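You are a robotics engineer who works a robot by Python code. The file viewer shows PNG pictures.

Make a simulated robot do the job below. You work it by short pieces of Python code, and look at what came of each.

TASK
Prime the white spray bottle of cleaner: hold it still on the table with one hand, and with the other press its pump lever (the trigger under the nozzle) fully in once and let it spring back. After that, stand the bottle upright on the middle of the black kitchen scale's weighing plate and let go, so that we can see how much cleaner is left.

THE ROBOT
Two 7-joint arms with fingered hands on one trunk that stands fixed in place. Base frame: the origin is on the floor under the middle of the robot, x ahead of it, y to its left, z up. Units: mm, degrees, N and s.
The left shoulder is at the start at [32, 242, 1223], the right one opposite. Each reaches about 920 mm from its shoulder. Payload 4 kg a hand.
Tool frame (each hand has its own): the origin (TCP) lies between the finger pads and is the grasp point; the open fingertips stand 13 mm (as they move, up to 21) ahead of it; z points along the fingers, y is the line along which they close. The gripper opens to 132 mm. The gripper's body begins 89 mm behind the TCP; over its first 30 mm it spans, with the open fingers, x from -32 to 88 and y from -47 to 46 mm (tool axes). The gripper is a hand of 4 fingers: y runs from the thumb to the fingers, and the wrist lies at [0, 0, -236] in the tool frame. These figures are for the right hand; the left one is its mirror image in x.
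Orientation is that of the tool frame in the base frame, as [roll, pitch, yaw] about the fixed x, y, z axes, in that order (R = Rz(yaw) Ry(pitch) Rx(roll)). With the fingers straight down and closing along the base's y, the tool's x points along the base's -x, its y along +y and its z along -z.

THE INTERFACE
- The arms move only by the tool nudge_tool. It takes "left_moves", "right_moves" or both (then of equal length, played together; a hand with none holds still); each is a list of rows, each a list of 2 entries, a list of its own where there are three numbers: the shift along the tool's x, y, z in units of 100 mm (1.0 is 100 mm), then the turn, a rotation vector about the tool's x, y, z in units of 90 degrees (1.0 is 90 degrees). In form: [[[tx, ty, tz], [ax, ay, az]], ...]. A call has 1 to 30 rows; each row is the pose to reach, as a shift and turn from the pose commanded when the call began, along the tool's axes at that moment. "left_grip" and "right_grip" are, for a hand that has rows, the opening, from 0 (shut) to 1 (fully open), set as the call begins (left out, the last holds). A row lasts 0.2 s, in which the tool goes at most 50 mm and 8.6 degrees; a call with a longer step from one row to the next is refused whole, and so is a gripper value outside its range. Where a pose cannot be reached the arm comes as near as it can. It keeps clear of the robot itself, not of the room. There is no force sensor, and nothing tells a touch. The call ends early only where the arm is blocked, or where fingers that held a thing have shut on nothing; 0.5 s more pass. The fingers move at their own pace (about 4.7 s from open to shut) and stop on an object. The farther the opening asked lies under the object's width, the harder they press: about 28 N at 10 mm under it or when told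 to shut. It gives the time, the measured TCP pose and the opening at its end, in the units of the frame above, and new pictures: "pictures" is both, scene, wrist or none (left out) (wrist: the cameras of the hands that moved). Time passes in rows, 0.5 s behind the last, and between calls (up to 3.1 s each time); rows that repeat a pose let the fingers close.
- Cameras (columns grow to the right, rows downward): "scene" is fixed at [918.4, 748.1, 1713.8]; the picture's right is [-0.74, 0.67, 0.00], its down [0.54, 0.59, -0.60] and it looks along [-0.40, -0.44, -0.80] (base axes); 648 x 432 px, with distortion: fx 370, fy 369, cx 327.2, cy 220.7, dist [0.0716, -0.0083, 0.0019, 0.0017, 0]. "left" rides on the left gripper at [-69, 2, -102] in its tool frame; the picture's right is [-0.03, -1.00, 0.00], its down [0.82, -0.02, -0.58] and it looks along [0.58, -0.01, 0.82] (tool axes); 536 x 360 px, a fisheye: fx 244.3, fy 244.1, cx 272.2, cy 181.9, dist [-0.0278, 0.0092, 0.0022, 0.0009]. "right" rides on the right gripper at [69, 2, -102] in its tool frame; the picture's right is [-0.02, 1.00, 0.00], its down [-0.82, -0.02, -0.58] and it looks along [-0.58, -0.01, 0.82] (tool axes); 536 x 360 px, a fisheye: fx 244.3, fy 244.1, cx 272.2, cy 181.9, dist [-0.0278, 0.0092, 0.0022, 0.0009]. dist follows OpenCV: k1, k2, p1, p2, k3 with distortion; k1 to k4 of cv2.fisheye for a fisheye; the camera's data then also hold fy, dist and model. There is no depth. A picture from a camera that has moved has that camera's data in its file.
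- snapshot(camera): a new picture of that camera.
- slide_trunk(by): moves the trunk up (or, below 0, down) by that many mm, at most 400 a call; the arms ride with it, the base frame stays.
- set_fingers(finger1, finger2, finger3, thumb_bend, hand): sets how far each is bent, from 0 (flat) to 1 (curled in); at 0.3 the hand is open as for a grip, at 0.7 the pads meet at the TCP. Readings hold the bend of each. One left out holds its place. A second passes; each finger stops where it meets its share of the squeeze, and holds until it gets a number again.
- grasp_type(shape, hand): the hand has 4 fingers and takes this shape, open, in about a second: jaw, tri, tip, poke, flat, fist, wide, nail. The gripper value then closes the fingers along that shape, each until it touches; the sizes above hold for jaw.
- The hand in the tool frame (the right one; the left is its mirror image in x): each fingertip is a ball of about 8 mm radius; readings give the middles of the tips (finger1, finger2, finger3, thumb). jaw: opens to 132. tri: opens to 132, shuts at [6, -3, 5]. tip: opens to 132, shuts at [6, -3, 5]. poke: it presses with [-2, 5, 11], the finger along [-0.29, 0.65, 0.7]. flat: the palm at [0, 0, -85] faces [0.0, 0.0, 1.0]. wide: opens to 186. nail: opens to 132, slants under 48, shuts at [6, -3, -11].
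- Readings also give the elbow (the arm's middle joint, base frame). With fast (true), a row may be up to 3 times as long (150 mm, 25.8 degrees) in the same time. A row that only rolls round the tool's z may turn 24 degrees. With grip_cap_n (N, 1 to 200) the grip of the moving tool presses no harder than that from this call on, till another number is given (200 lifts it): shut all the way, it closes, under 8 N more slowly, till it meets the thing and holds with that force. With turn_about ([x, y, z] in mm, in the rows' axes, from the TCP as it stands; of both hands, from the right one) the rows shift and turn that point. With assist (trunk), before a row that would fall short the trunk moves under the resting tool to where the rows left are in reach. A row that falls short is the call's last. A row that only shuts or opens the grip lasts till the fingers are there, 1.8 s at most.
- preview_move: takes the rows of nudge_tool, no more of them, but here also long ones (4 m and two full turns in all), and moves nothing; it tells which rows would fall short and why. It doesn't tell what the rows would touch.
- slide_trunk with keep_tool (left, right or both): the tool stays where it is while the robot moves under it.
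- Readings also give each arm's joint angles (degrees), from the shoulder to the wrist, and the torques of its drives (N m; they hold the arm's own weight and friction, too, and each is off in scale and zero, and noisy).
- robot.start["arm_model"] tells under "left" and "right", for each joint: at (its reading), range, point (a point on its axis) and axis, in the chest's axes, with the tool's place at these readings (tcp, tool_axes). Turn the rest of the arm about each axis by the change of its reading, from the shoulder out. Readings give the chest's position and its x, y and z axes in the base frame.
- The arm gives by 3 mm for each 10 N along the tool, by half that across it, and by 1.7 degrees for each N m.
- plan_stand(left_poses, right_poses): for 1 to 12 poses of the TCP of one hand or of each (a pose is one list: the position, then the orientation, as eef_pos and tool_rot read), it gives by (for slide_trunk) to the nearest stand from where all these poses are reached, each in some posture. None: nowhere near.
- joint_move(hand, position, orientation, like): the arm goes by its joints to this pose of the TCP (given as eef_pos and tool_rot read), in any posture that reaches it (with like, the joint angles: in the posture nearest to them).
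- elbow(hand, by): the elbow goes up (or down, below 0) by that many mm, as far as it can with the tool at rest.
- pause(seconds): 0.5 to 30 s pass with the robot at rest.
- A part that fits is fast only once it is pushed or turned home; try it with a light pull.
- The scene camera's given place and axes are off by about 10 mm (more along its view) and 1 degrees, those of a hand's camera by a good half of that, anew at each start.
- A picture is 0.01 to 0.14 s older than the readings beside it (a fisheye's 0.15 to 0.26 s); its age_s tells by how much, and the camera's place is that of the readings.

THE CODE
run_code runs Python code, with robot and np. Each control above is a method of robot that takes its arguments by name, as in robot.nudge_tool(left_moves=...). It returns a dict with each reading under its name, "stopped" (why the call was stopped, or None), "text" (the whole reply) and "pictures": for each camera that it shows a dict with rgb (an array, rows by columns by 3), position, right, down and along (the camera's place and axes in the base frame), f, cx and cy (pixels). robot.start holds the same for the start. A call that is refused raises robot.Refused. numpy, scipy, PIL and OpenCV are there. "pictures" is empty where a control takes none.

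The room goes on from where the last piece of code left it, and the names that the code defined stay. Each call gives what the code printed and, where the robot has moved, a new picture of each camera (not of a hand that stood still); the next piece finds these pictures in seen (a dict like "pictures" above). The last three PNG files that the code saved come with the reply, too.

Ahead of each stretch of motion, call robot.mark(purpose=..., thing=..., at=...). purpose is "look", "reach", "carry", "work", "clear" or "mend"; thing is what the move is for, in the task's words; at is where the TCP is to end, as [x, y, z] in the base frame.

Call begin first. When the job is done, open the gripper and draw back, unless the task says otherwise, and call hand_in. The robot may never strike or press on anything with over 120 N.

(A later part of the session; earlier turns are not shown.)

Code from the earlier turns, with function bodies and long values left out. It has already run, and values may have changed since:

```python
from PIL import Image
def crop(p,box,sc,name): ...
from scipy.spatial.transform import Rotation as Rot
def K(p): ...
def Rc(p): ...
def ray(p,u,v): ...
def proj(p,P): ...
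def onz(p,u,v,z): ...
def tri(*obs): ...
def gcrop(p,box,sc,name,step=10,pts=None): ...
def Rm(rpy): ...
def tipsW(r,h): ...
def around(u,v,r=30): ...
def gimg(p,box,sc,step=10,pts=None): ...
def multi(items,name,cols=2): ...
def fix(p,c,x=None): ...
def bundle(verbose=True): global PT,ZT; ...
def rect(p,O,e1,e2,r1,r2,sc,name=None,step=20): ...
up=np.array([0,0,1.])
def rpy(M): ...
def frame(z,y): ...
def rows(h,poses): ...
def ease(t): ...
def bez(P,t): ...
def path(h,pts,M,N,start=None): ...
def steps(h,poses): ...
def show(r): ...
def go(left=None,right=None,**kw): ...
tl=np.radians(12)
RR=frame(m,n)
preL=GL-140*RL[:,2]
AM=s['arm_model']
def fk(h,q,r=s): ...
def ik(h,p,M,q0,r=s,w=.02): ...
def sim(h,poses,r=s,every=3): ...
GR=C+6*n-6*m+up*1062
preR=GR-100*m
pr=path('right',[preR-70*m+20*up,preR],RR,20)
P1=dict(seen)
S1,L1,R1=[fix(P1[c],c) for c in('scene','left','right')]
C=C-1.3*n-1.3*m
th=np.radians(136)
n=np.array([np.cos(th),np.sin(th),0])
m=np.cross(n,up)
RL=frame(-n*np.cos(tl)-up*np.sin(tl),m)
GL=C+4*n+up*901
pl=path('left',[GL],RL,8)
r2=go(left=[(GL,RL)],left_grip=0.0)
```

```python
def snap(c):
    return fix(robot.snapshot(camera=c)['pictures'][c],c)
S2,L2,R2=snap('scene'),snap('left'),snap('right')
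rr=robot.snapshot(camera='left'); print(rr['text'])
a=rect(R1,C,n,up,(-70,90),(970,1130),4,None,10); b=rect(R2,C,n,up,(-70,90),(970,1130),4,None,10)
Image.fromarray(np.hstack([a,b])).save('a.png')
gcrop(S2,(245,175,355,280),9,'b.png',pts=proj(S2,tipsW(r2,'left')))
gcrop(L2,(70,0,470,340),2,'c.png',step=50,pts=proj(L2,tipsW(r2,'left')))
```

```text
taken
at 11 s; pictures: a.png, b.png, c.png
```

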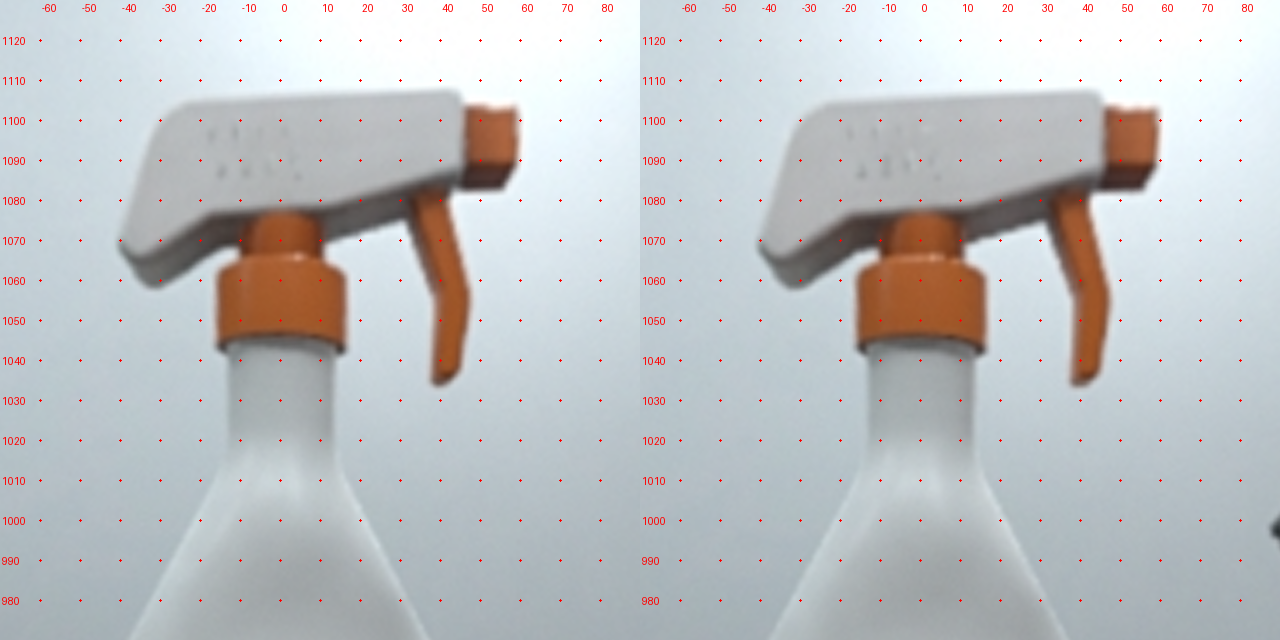

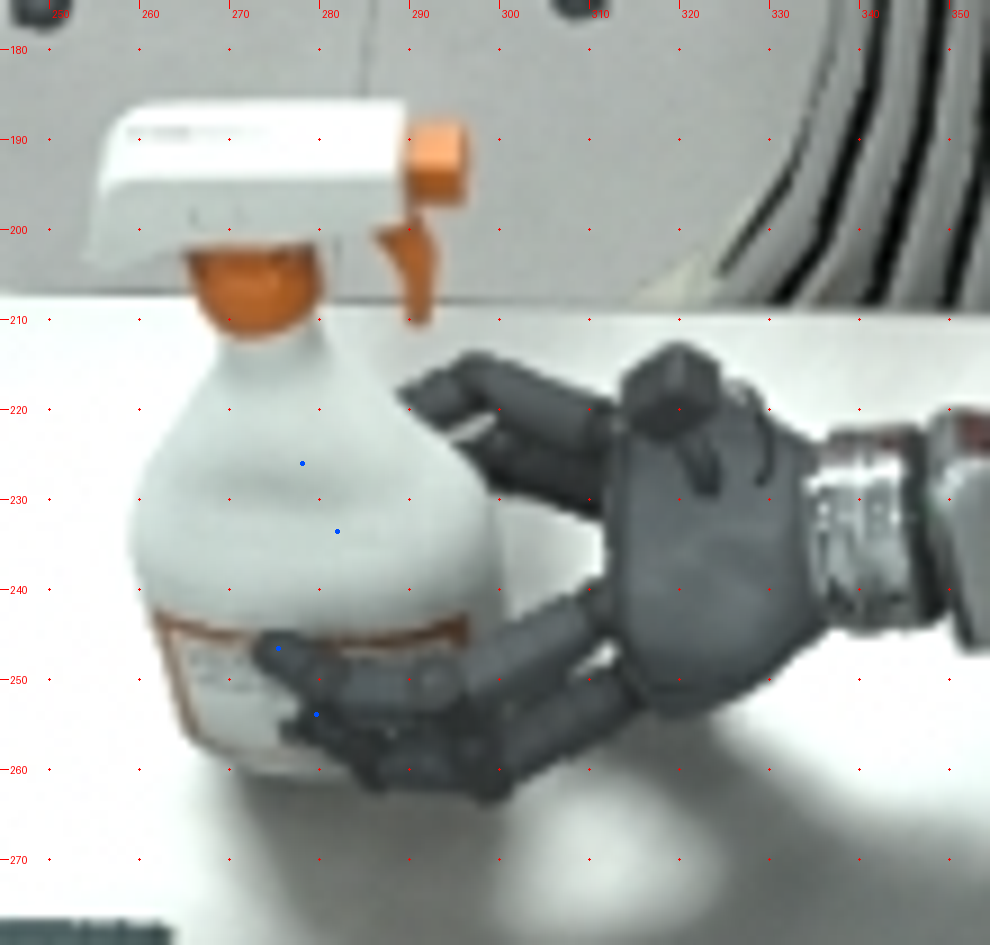

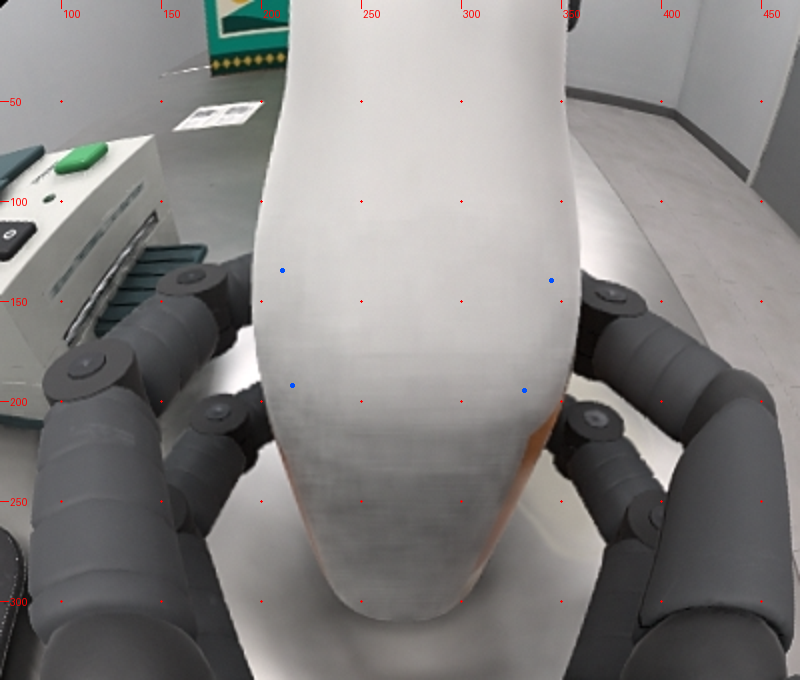

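```python
thr=np.radians(137); nr=np.array([np.cos(thr),np.sin(thr),0]); mr=np.cross(nr,up)
RR=frame(mr,nr); GR=C+10*n-5*m+up*1062
robot.mark(purpose='reach',thing='pump lever (trigger) of the spray bottle',at=GR.round().tolist())
r3=go(right=path('right',[GR],RR,7))
def loc(X): X=np.atleast_2d(X)-C; return np.c_[X@n,X@m,X[:,2]].round(1)
print(loc(tipsW(r3,'right')))
R3=snap('right');S3=snap('scene')
rect(R3,C,n,up,(-90,110),(990,1130),5,'a.png',10)
gcrop(S3,(235,155,345,260),9,'b.png',pts=proj(S3,tipsW(r3,'right')))
```

```text
right err [-0.6  0.4  0. ] [0.2 0.  0.1]
time: 13.0
left_eef_pos: [651.8, 263.2, 900.4]
left_tool_rot: [-179.3, 77.9, 137.0]
left_finger_gap: 50.6
left_shape: jaw
left_bend: [0.56, 0.55, 0.55, 0.54]
left_fingertips: [[-18.1, 31.5, 4.7], [17.0, 32.4, 5.1], [17.2, -32.8, 5.4], [-17.6, -33.7, 4.6]]
left_joint angles: [21.4, 33.8, -11.8, 81.0, -77.9, 42.3, -159.0]
left_joint torques: [19.31, 10.48, 5.38, 6.71, 1.06, -1.22, 0.04]
left_elbow: [156.9, 432.2, 953.5]
right_eef_pos: [641.6, 265.6, 1062.0]
right_tool_rot: [56.4, 89.8, 103.5]
right_finger_gap: 131.7
right_shape: jaw
right_bend: [0.3, 0.3, 0.3, 0.3]
right_fingertips: [[17.5, 73.6, 5.7], [-18.5, 73.4, 5.1], [-17.9, -73.9, 5.3], [17.6, -73.5, 4.0]]
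right_joint angles: [71.1, 0.0, -87.2, 73.8, -28.5, -27.2, 7.8]
right_joint torques: [19.69, -2.67, 8.87, 2.79, -0.61, -0.08, 0.1]
right_elbow: [360.5, -212.2, 1094.5]
right joints allow a turn about the tool's z of: [140.0, -250.0]
trunk travel left (down, up): [-449.0, 306.0]
chest position: [13.8, 0.4, 1222.1]
chest axes: [[0.9988, 0.0, -0.0485], [0.0, 1.0, -0.0001], [0.0485, 0.0001, 0.9988]]
[[ 8.4400e+01 -8.0000e-01  1.0447e+03]
 [ 8.4100e+01 -1.5000e+00  1.0807e+03]
 [-6.3100e+01  1.5000e+00  1.0797e+03]
 [-6.2700e+01  3.0000e-01  1.0442e+03]]
at 13 s; pictures: scene, right, a.png, b.png
```

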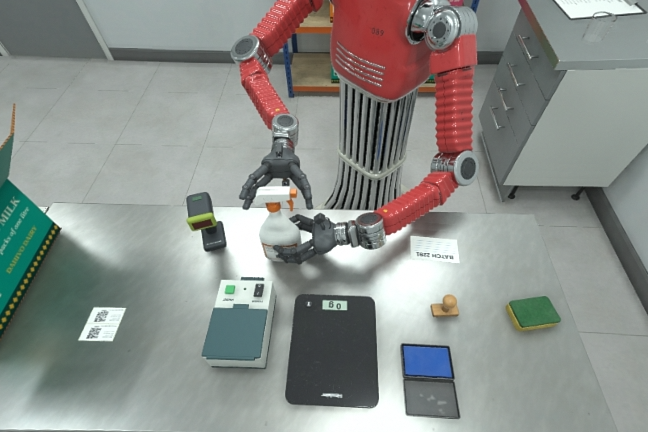

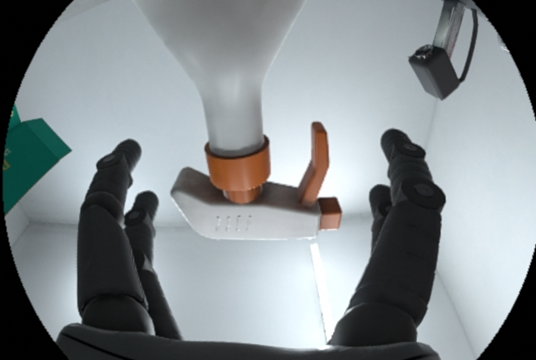

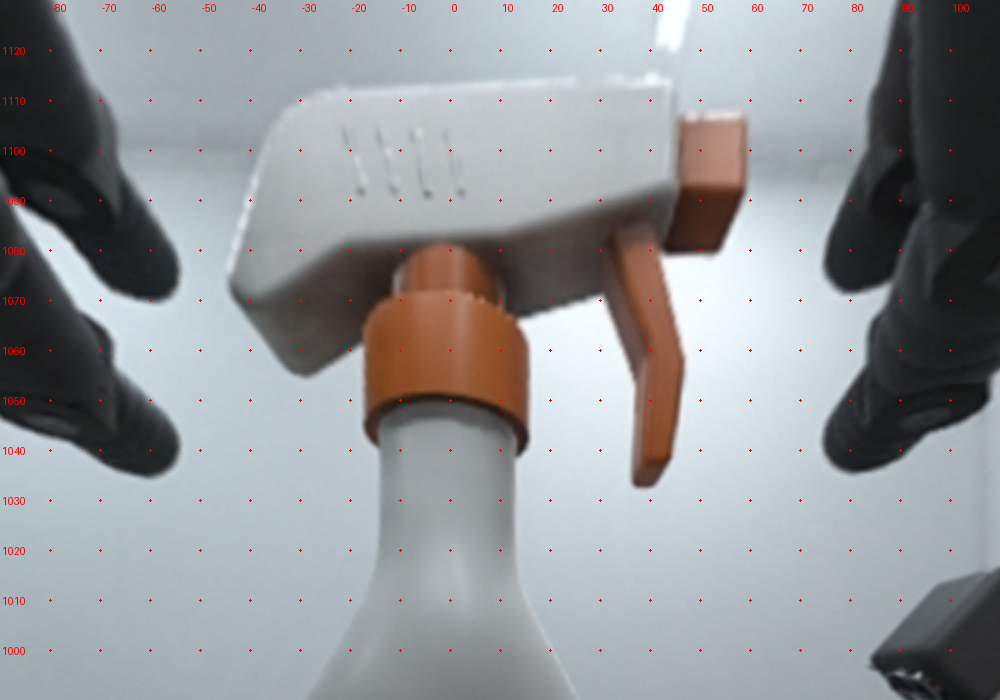

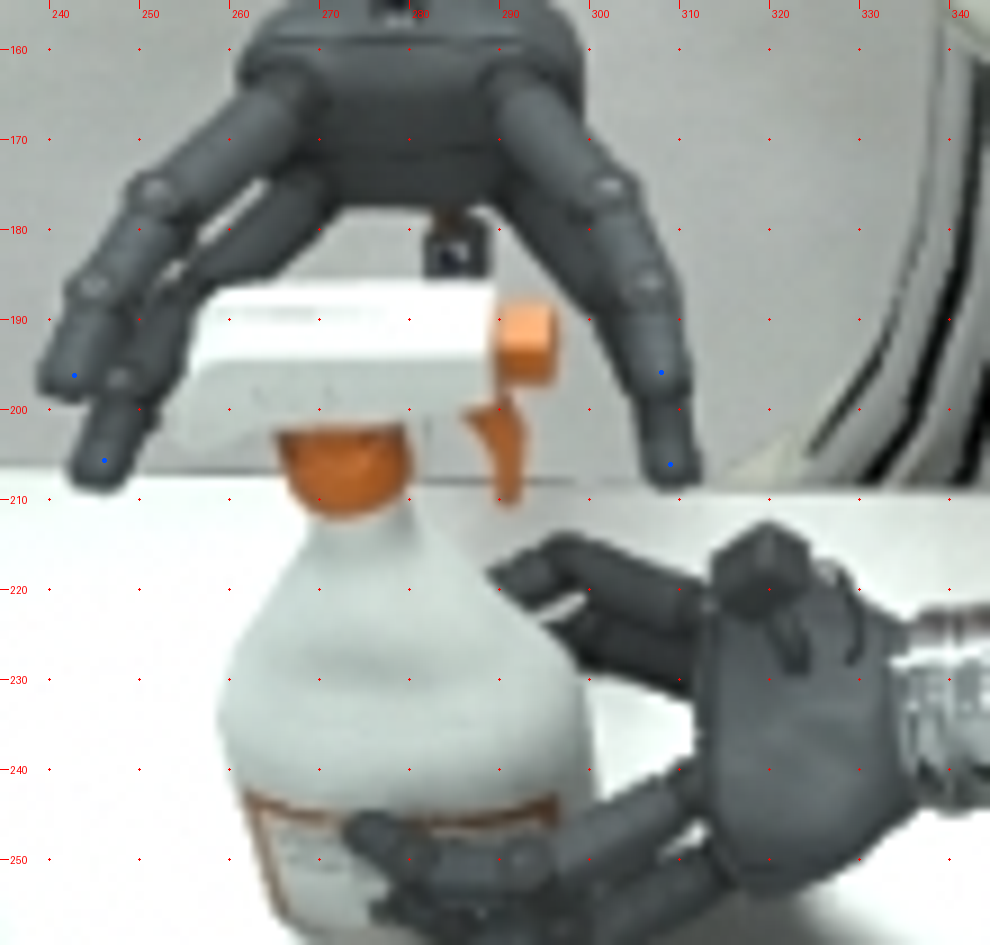

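```python
np.set_printoptions(suppress=True)
print(proj(S3,[C+41*n+5.5*m+up*1035.5]))
robot.mark(purpose='work',thing='pump lever (trigger) of the spray bottle',at=GR.round().tolist())
r4=robot.set_fingers(finger1=0.49,thumb_bend=0.53,hand='right')
def brief(r):
    for k in('time','stopped','left_eef_pos','left_finger_gap','right_eef_pos','right_bend','right_fingertips'): print(k,r[k])
    print(loc(tipsW(r,'right')))
brief(r4)
R4=snap('right');S4=snap('scene')
rect(R4,C,n,up,(-90,110),(990,1130),5,'a.png',10)
gcrop(S4,(235,155,345,260),9,'b.png')
```

```text
[[290.54913681 210.37390476]]
time 14.3
stopped None
left_eef_pos [651.8, 263.2, 900.4]
left_finger_gap 50.6
right_eef_pos [641.7, 265.5, 1061.7]
right_bend [0.43, 0.3, 0.3, 0.36]
right_fingertips [[17.7, 53.5, 8.2], [-18.5, 73.4, 5.1], [-17.9, -73.9, 5.3], [18.0, -47.7, 8.5]]
[[  64.3    2.3 1044.3]
 [  83.9   -1.1 1080.6]
 [ -63.4    1.2 1079.2]
 [ -36.9    4.  1043.5]]
at 14 s; pictures: scene, right, a.png, b.png
```

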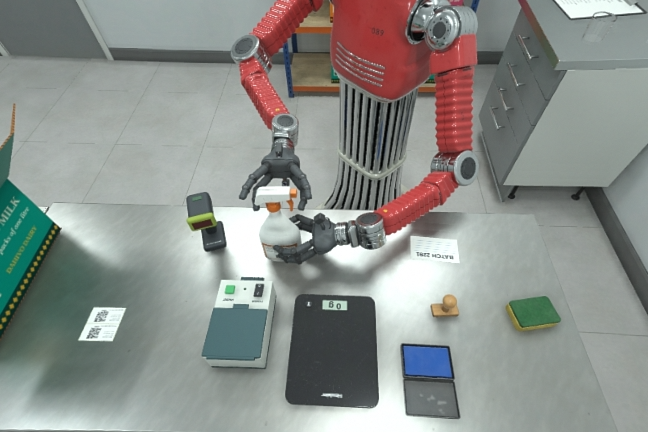

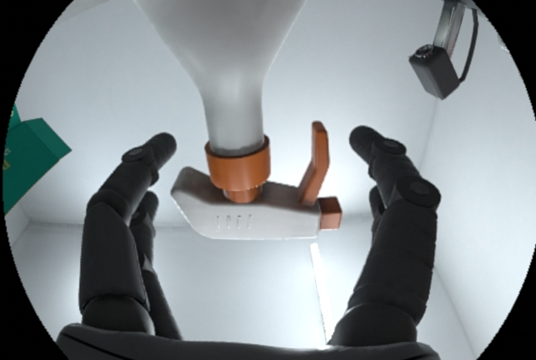

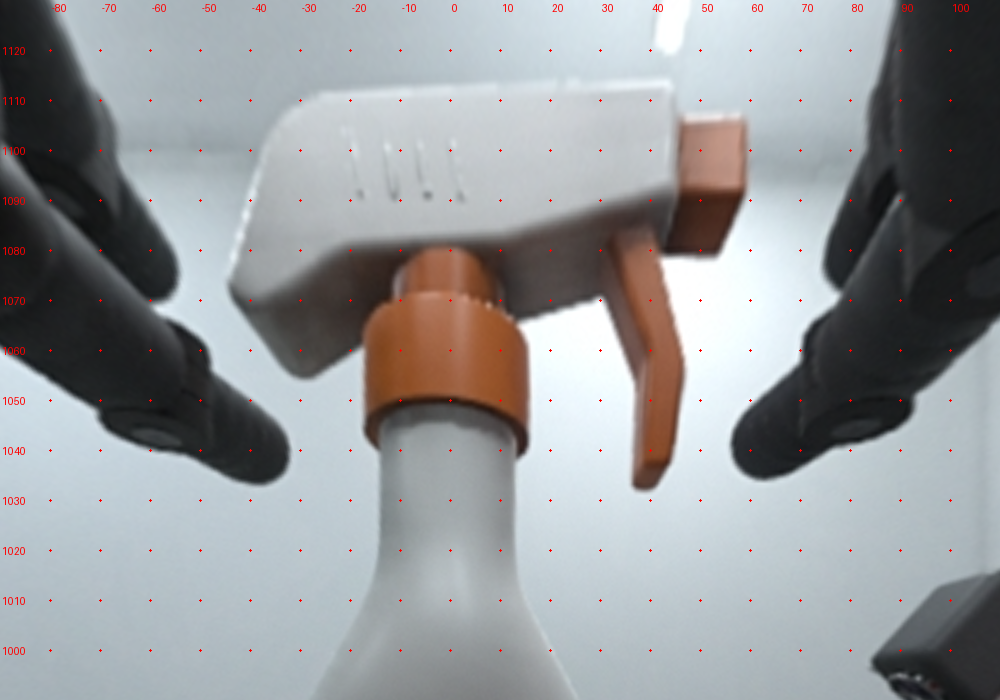

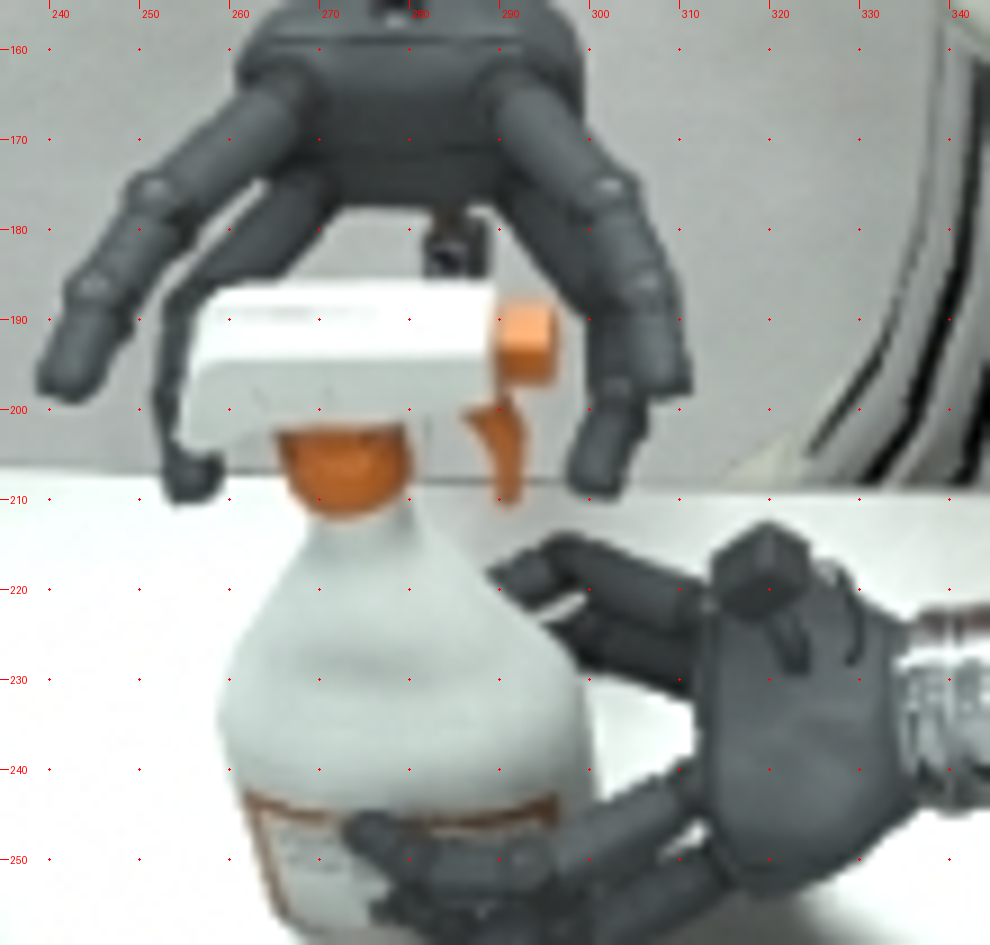

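```python
rr=robot.snapshot(camera='right'); show(rr)
R5=fix(rr['pictures']['right'],'right')
rect(R5,C,n,up,(-90,110),(990,1130),5,'a.png',10)
print(r4['text'])
```

```text
stopped None
taken 
time: 14.3
left_eef_pos: [651.8, 263.2, 900.4]
left_tool_rot: [-179.3, 77.9, 137.0]
left_finger_gap: 50.6
left_shape: jaw
left_bend: [0.56, 0.55, 0.55, 0.54]
left_fingertips: [[-18.1, 31.5, 4.7], [17.0, 32.4, 5.1], [17.2, -32.8, 5.4], [-17.6, -33.7, 4.6]]
left_joint angles: [21.4, 33.8, -11.8, 81.0, -77.9, 42.3, -159.0]
left_joint torques: [19.51, 11.02, 4.93, 6.97, 0.89, -1.2, 0.07]
left_elbow: [156.9, 432.2, 953.5]
right_eef_pos: [641.7, 265.5, 1061.7]
right_tool_rot: [73.7, 89.7, 120.5]
right_finger_gap: 85.9
right_shape: fingers
right_bend: [0.43, 0.3, 0.3, 0.36]
right_fingertips: [[17.7, 53.5, 8.2], [-18.5, 73.4, 5.1], [-17.9, -73.9, 5.3], [18.0, -47.7, 8.5]]
right_joint angles: [71.1, 0.0, -87.2, 73.8, -28.4, -27.2, 7.8]
right_joint torques: [20.56, -3.14, 9.16, 3.02, -0.57, -0.02, 0.08]
right_elbow: [360.4, -210.7, 1092.9]
trunk travel left (down, up): [-449.0, 306.0]
chest position: [13.8, 0.3, 1222.1]
chest axes: [[0.9988, 0.0, -0.0485], [0.0, 1.0, 0.0], [0.0485, 0.0, 0.9988]]
at 14 s; pictures: a.png
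```

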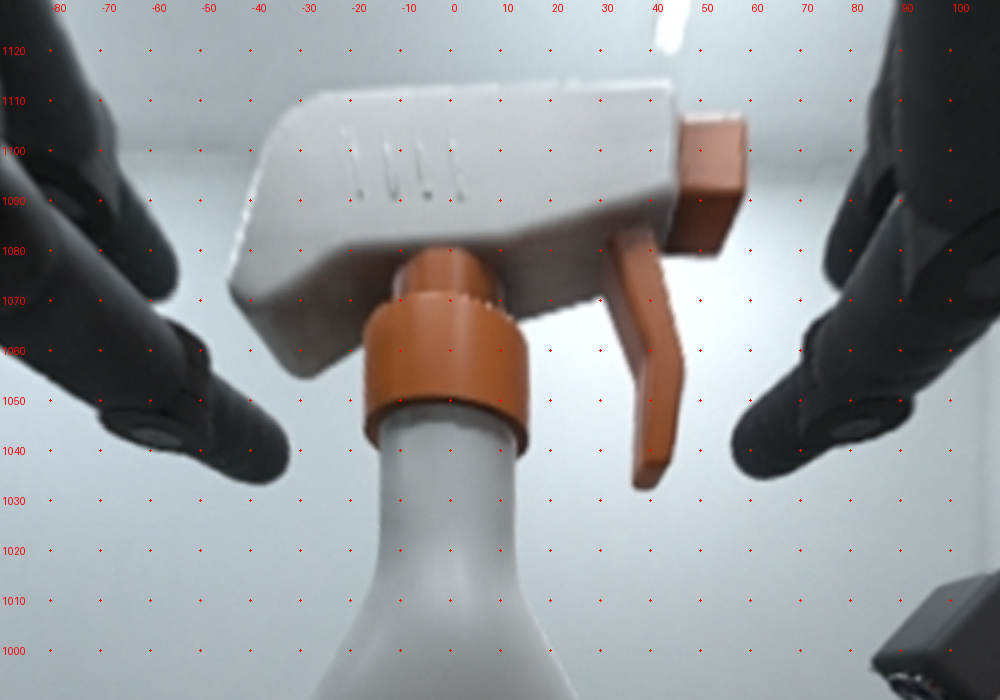

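```python
r5=robot.pause(seconds=0.7); brief(r5)
R5=snap('right');S5=snap('scene')
rect(R5,C,n,up,(-90,110),(990,1130),5,'a.png',10)
gcrop(S5,(235,155,345,260),9,'b.png')
```

```text
time 15.0
stopped None
left_eef_pos [651.8, 263.2, 900.4]
left_finger_gap 50.6
right_eef_pos [641.6, 265.5, 1061.6]
right_bend [0.49, 0.3, 0.3, 0.44]
right_fingertips [[18.3, 43.1, 6.3], [-18.5, 73.4, 5.1], [-17.9, -73.9, 5.3], [18.5, -35.1, 4.4]]
[[  53.9    0.3 1043.5]
 [  84.    -1.4 1080.4]
 [ -63.2    1.4 1079.3]
 [ -24.3   -0.2 1043. ]]
at 15 s; pictures: scene, right, a.png, b.png
```

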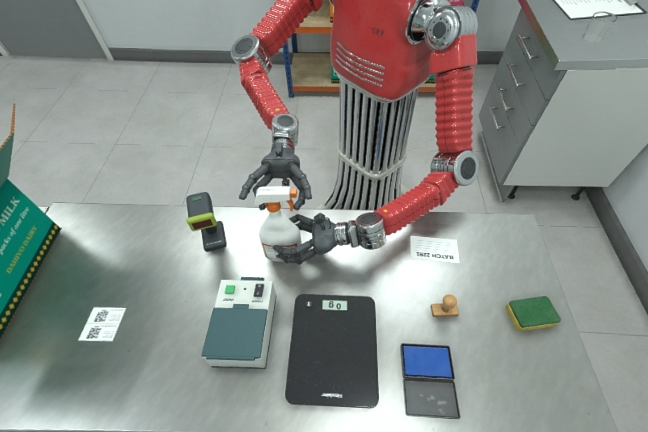

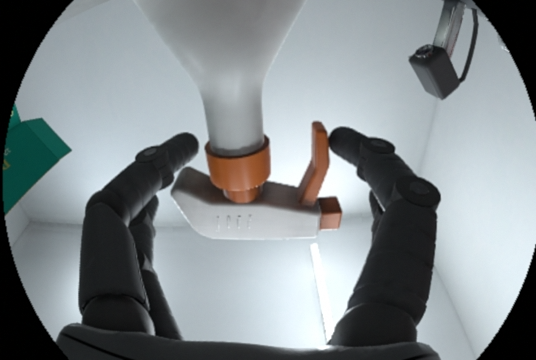

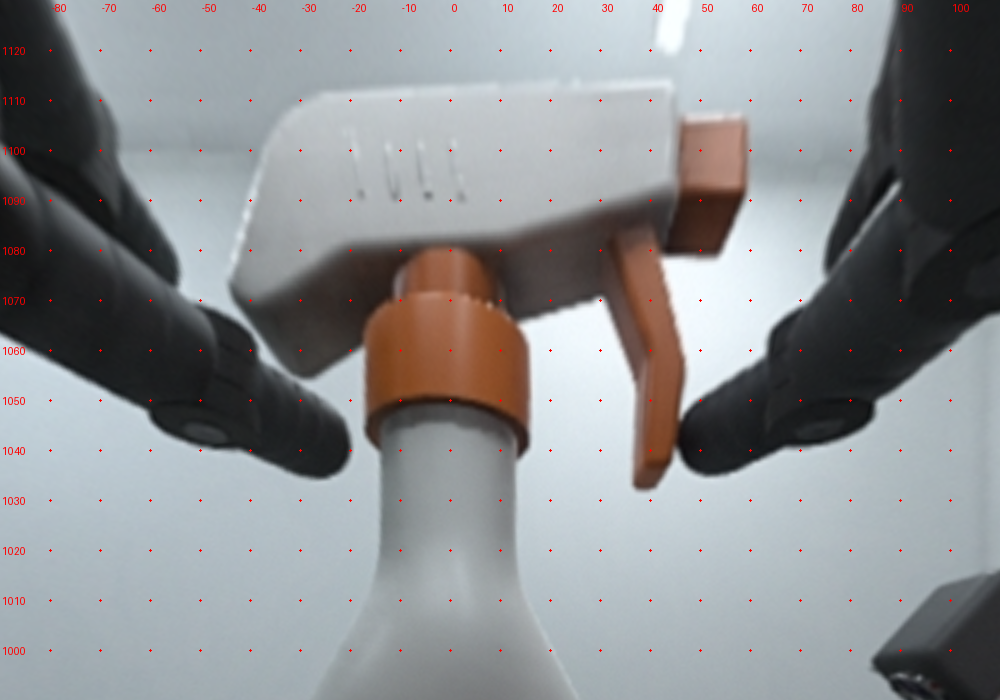

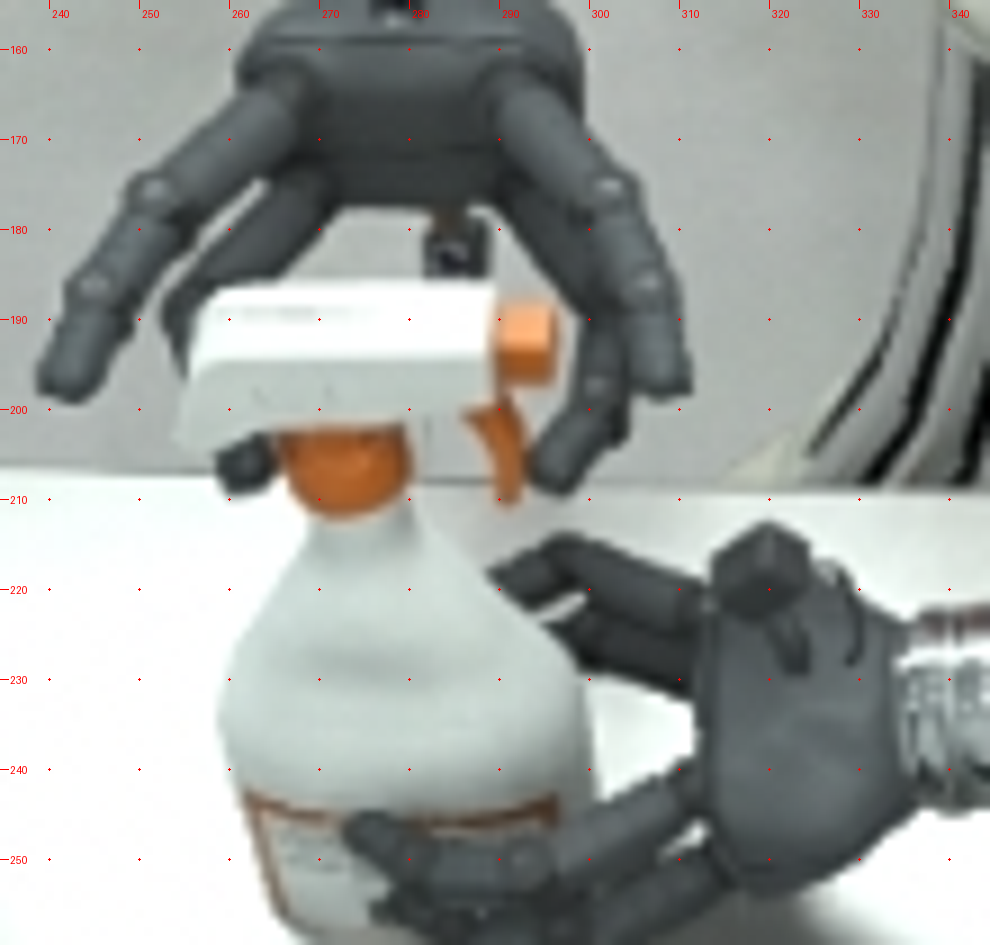

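```python
r6=robot.set_fingers(finger1=0.7,hand='right'); brief(r6)
R6=snap('right');S6=snap('scene')
rect(R6,C,n,up,(-90,110),(990,1130),5,'a.png',10)
gcrop(S6,(235,155,345,270),8,'b.png')
```

```text
time 15.8
stopped None
left_eef_pos [652.2, 265.1, 900.6]
left_finger_gap 50.6
right_eef_pos [641.4, 265.7, 1061.3]
right_bend [0.5, 0.3, 0.3, 0.52]
right_fingertips [[18.3, 39.1, 10.4], [-18.5, 73.4, 5.1], [-17.9, -73.9, 5.3], [18.5, -35.1, 4.4]]
[[  50.3    4.4 1043.1]
 [  84.3   -1.7 1080.1]
 [ -62.9    1.6 1078.9]
 [ -24.    -0.1 1042.7]]
at 16 s; pictures: scene, right, a.png, b.png
```

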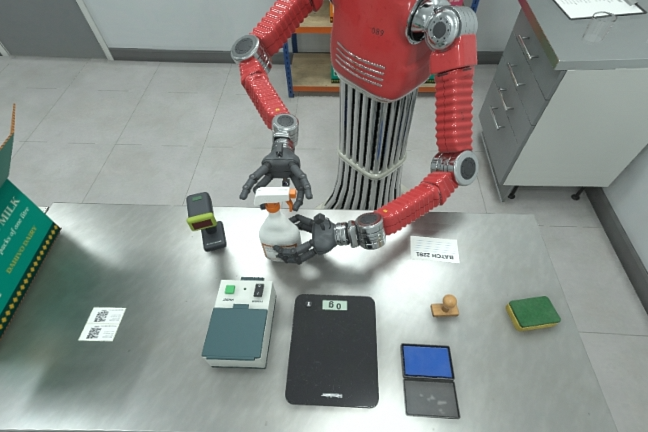

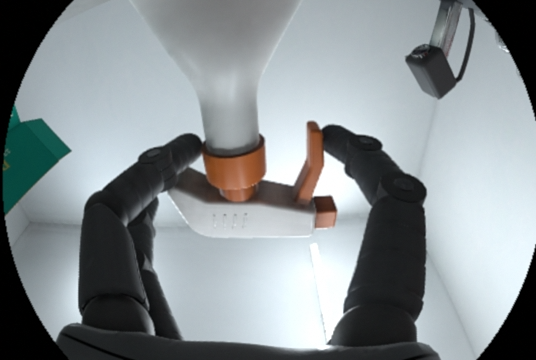

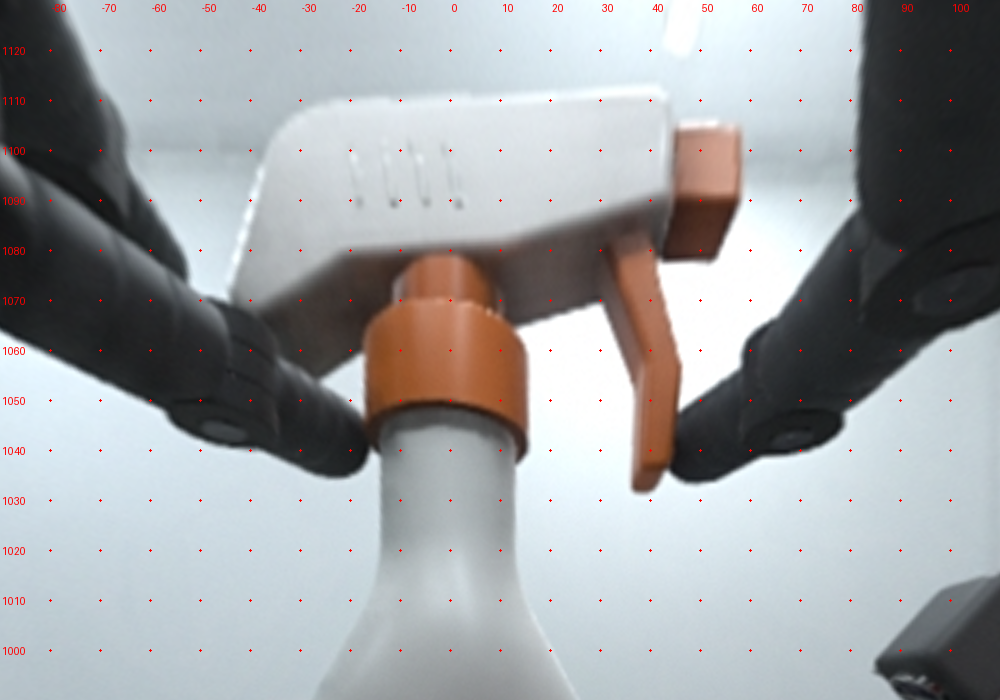

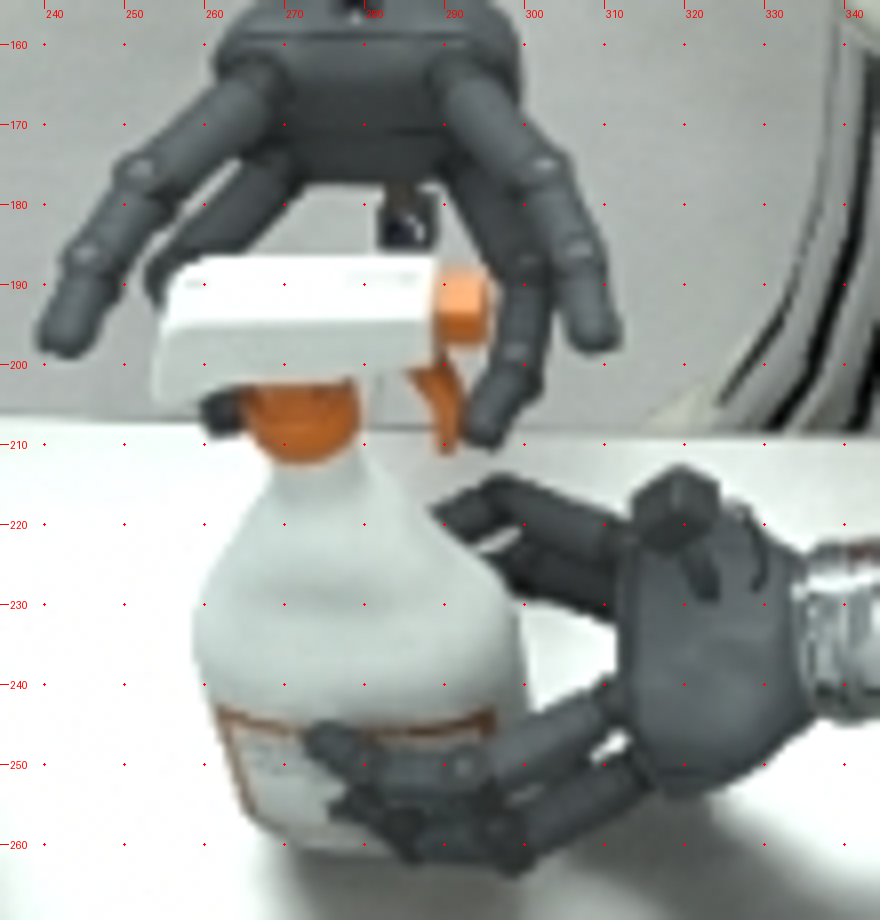

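```python
for r in (r3,r4,r5,r6):
    print(r['time'],'Rrot',Rot.from_matrix(Rm(r['right_tool_rot'])@RR.T).as_rotvec(degrees=True).round(2),r['right_joint torques'],r['right_joint angles'])
    print('     Lrot',Rot.from_matrix(Rm(r['left_tool_rot'])@RL.T).as_rotvec(degrees=True).round(2),r['left_joint torques'])
multi([(R5,(160,100,400,250),4),(R6,(160,100,400,250),4)],'a.png',cols=1)
```

```text
13.0 Rrot [0.19 0.05 0.1 ] [19.69, -2.67, 8.87, 2.79, -0.61, -0.08, 0.1] [71.1, 0.0, -87.2, 73.8, -28.5, -27.2, 7.8]
     Lrot [-0.04  0.17  0.32] [19.31, 10.48, 5.38, 6.71, 1.06, -1.22, 0.04]
14.3 Rrot [ 0.26  0.15 -0.2 ] [20.56, -3.14, 9.16, 3.02, -0.57, -0.02, 0.08] [71.1, 0.0, -87.2, 73.8, -28.4, -27.2, 7.8]
     Lrot [-0.04  0.17  0.32] [19.51, 11.02, 4.93, 6.97, 0.89, -1.2, 0.07]
15.0 Rrot [0.17 0.11 0.  ] [20.45, -3.27, 9.24, 2.76, -0.56, -0.06, 0.05] [71.1, 0.0, -87.2, 73.8, -28.4, -27.2, 7.8]
     Lrot [-0.04  0.17  0.32] [19.56, 10.69, 5.08, 6.83, 0.92, -1.2, 0.07]
15.8 Rrot [0.14 0.14 0.2 ] [21.32, -0.87, 9.65, 2.02, -0.55, -0.55, 0.04] [71.1, 0.0, -87.3, 73.9, -28.3, -27.1, 7.8]
     Lrot [-0.11  0.38  0.34] [19.05, 10.77, 4.28, 6.66, 0.89, -0.52, -0.04]
at 16 s; pictures: a.png
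```

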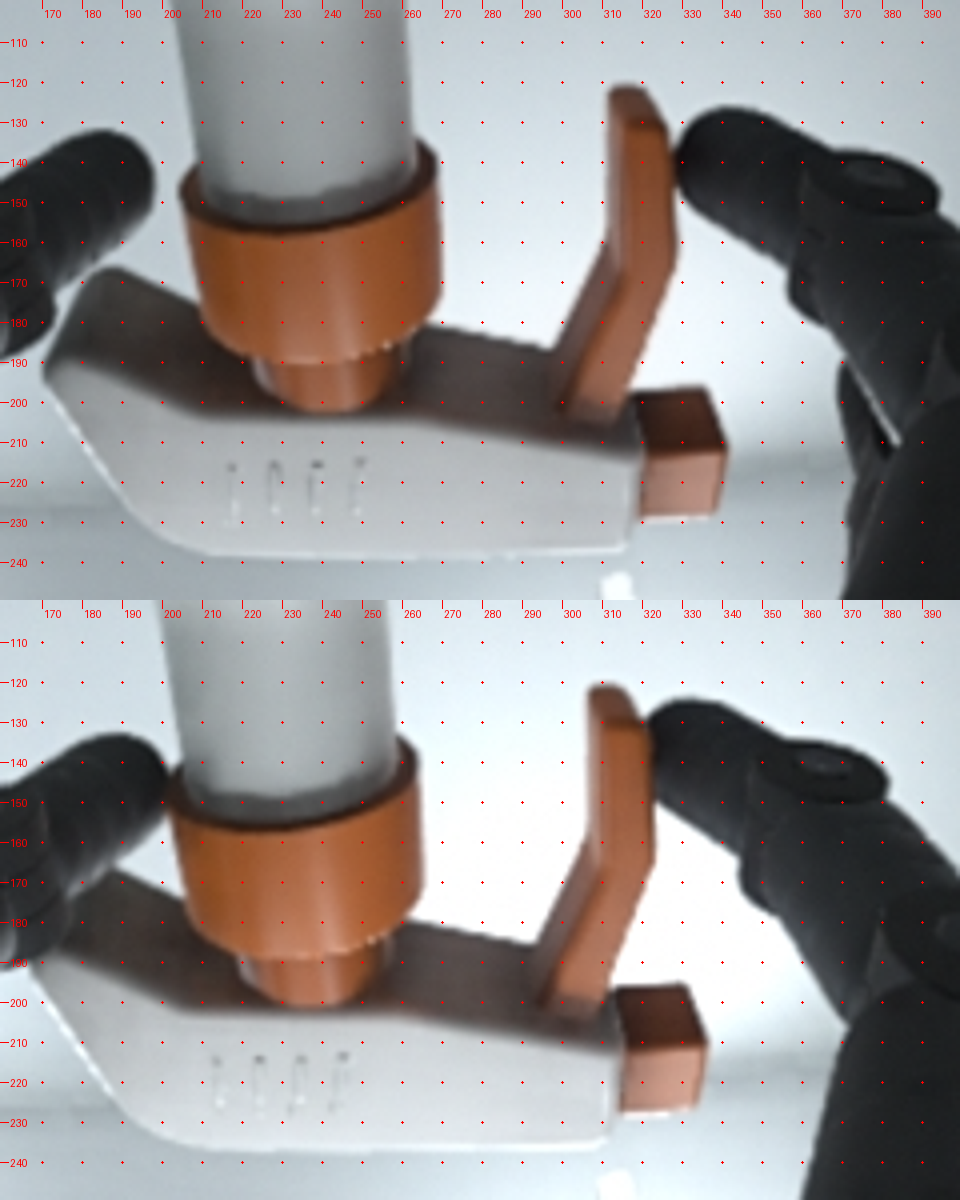

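```python
r7=robot.pause(seconds=1.0); brief(r7)
def tq(r):
    print(r['time'],'Rrot',Rot.from_matrix(Rm(r['right_tool_rot'])@RR.T).as_rotvec(degrees=True).round(2),r['right_joint torques'])
    print('     Lrot',Rot.from_matrix(Rm(r['left_tool_rot'])@RL.T).as_rotvec(degrees=True).round(2),r['left_joint torques'])
tq(r7)
R7=snap('right');S7=snap('scene')
multi([(R6,(160,100,400,250),4),(R7,(160,100,400,250),4)],'a.png',cols=1)
gcrop(S7,(235,155,345,270),8,'b.png')
```

```text
time 16.8
stopped None
left_eef_pos [652.1, 265.1, 900.6]
left_finger_gap 50.6
right_eef_pos [641.3, 265.6, 1061.2]
right_bend [0.51, 0.3, 0.3, 0.52]
right_fingertips [[18.3, 39.1, 10.4], [-18.5, 73.4, 5.1], [-17.9, -73.9, 5.3], [18.0, -35.0, 4.4]]
[[  50.2    4.2 1042.9]
 [  84.4   -1.8 1079.7]
 [ -62.9    1.5 1079.1]
 [ -24.    -0.2 1043.2]]
16.8 Rrot [0.  0.  0.2] [20.88, -1.23, 9.62, 1.51, -0.58, -0.71, 0.03]
     Lrot [0.17 0.39 0.12] [18.08, 11.14, 4.78, 6.97, 0.85, -0.38, -0.04]
at 17 s; pictures: scene, right, a.png, b.png
```

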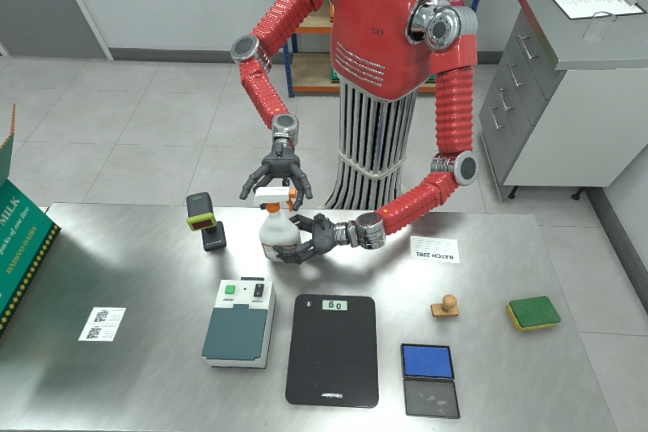

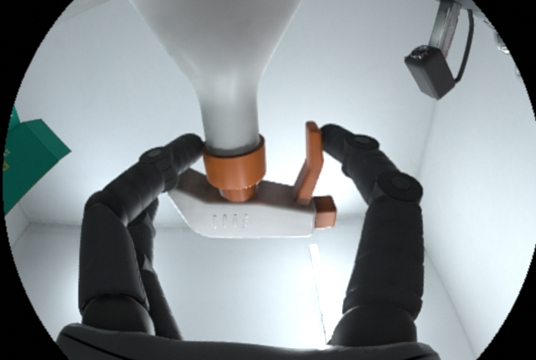

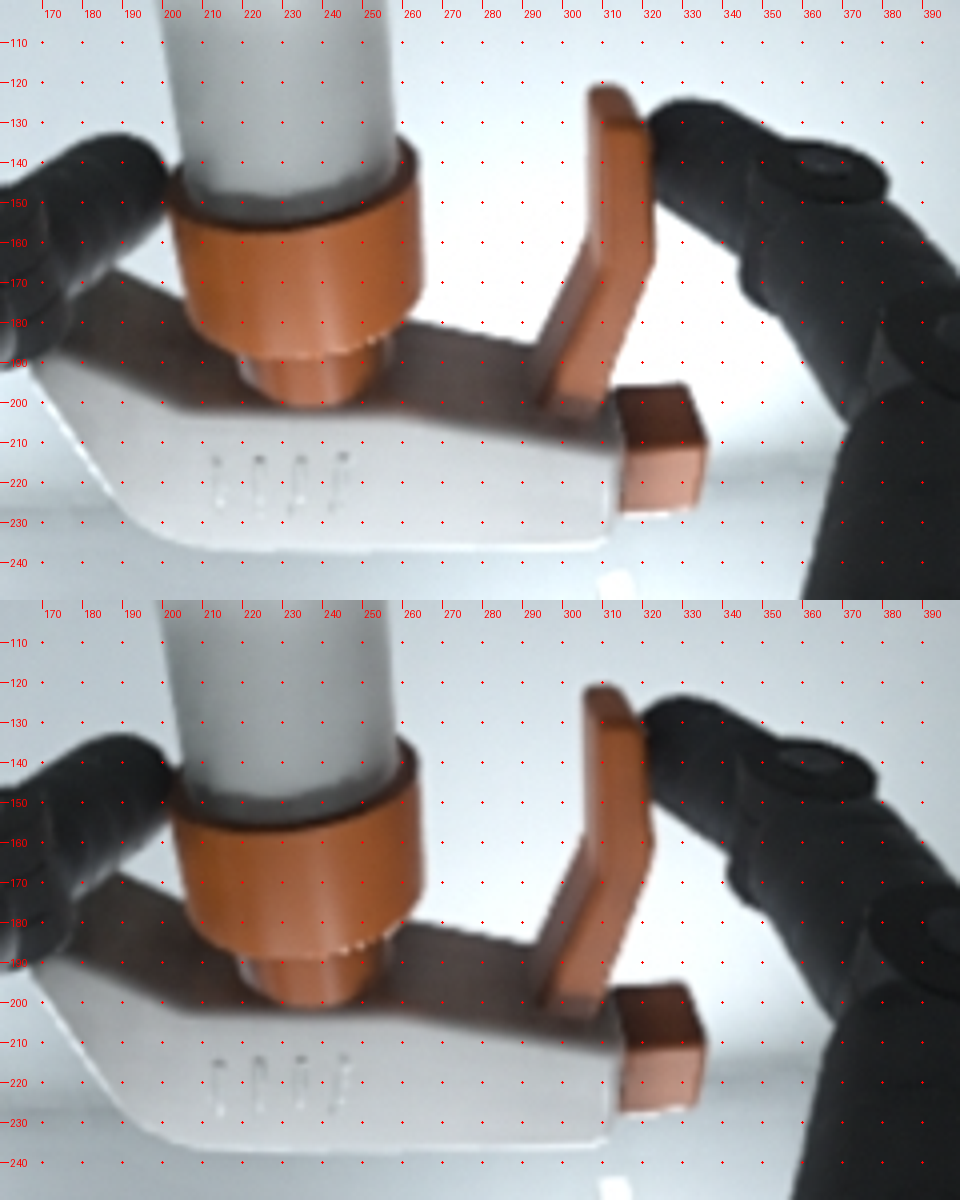

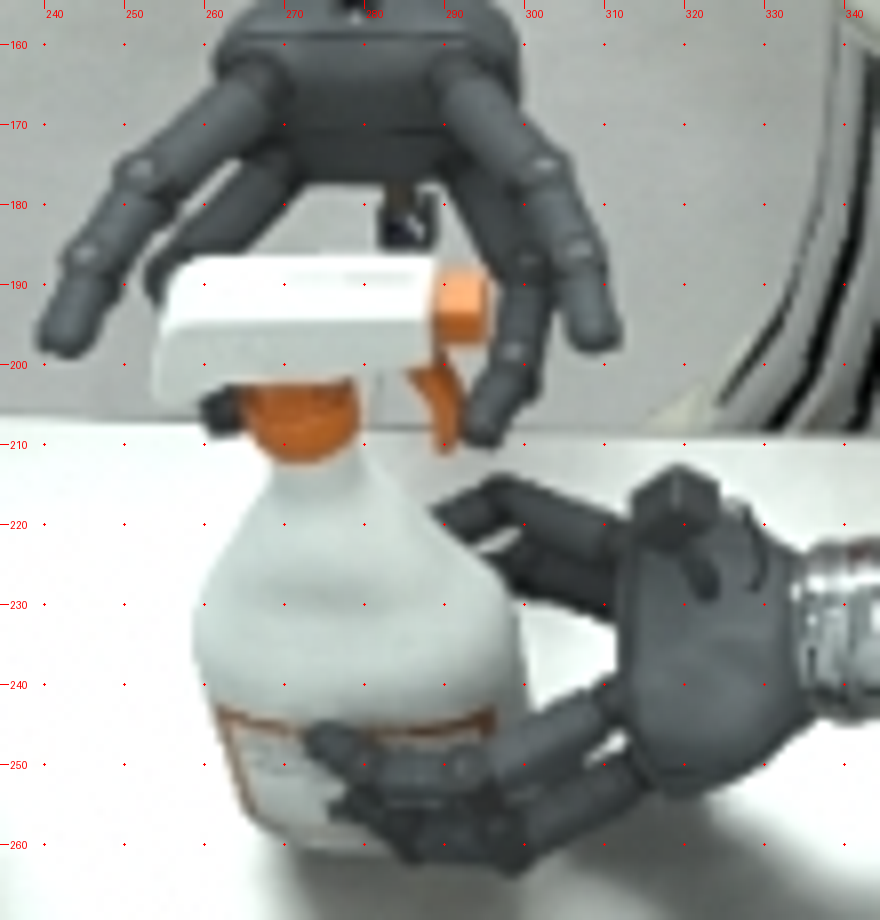

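```python
def jac(h,r,P):
    a=AM[h]; q=r[h+'_joint angles']; M=np.eye(3); t=np.zeros(3); J=[]
    Ch=np.array(r['chest axes']).T; c=np.array(r['chest position'])
    for i in range(7):
        p=np.array(a['point'][i]); ax=Ch@M@np.array(a['axis'][i]); pw=c+Ch@(M@p+t)
        J.append(np.r_[np.cross(ax,(P-pw)/1000),ax])
        Q=Rot.from_rotvec(np.array(a['axis'][i])*np.radians(q[i]-a['at'][i])).as_matrix()
        t=t+M@(p-Q@p); M=M@Q
    return np.array(J)
def avg(k=8):
    rs=[robot.snapshot(camera='right') for i in range(k)]
    return rs
print(avg(1)[0].keys())
sig=np.array([.5,.4,.35,.25,.06,.06,.03])
B=np.array([n,m,up])
def force(h,r,base,P):
    d=np.array(r[h+'_joint torques'])-np.mean([b[h+'_joint torques'] for b in base],0)
    J=jac(h,r,P)[:,:3]; F=np.linalg.lstsq(J/sig[:,None],d/sig,rcond=None)[0]
    return (B@F).round(1),((d-J@F)/sig).round(1)
PTg=C+44*n+up*1043
for r in(r6,r7):
    for h in('right','left'): print(h,force(h,r,(r3,r4,r5),PTg))
print((jac('right',r7,PTg)[:,:3]@B.T).round(2)); print((jac('left',r7,PTg)[:,:3]@B.T).round(2))
multi([(R5,(60,100,460,360),2,None,20),(R7,(60,100,460,360),2,None,20),(L2,(60,100,480,360),2,None,20),(snap('left'),(60,100,480,360),2,None,20)],'a.png',cols=2)
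```

```text
dict_keys(['stopped', 'text', 'taken', 'pictures'])
right (array([-2.4, -2.2,  0.5]), array([ 1.5,  0.4,  0.2,  0. ,  1.1,  0.3, -0.2]))
left (array([ 0.1, -1.4, -1.4]), array([ 1.2,  1.1,  0.1, -0.3,  2.8,  6.2,  2.9]))
right (array([-2.5,  1. ,  0.1]), array([ 0.3, -0.1, -0.2,  0.3,  0.4, -0.2,  0. ]))
left (array([ 0.9, -1.7, -1.8]), array([-0. ,  1.7,  1.6,  1.4,  2.4,  7.9,  4. ]))
[[-0.13  0.12  0.59]
 [-0.78 -0.1  -0.2 ]
 [-0.18  0.1   0.5 ]
 [ 0.52 -0.14  0.2 ]
 [ 0.   -0.01 -0.08]
 [ 0.24 -0.04 -0.03]
 [ 0.02 -0.    0.03]]
[[-0.13  0.12  0.59]
 [ 0.26  0.25  0.05]
 [ 0.24  0.34  0.32]
 [-0.07 -0.3   0.38]
 [ 0.06  0.05  0.12]
 [-0.03 -0.16 -0.07]
 [-0.    0.13  0.  ]]
at 17 s; pictures: a.png
```

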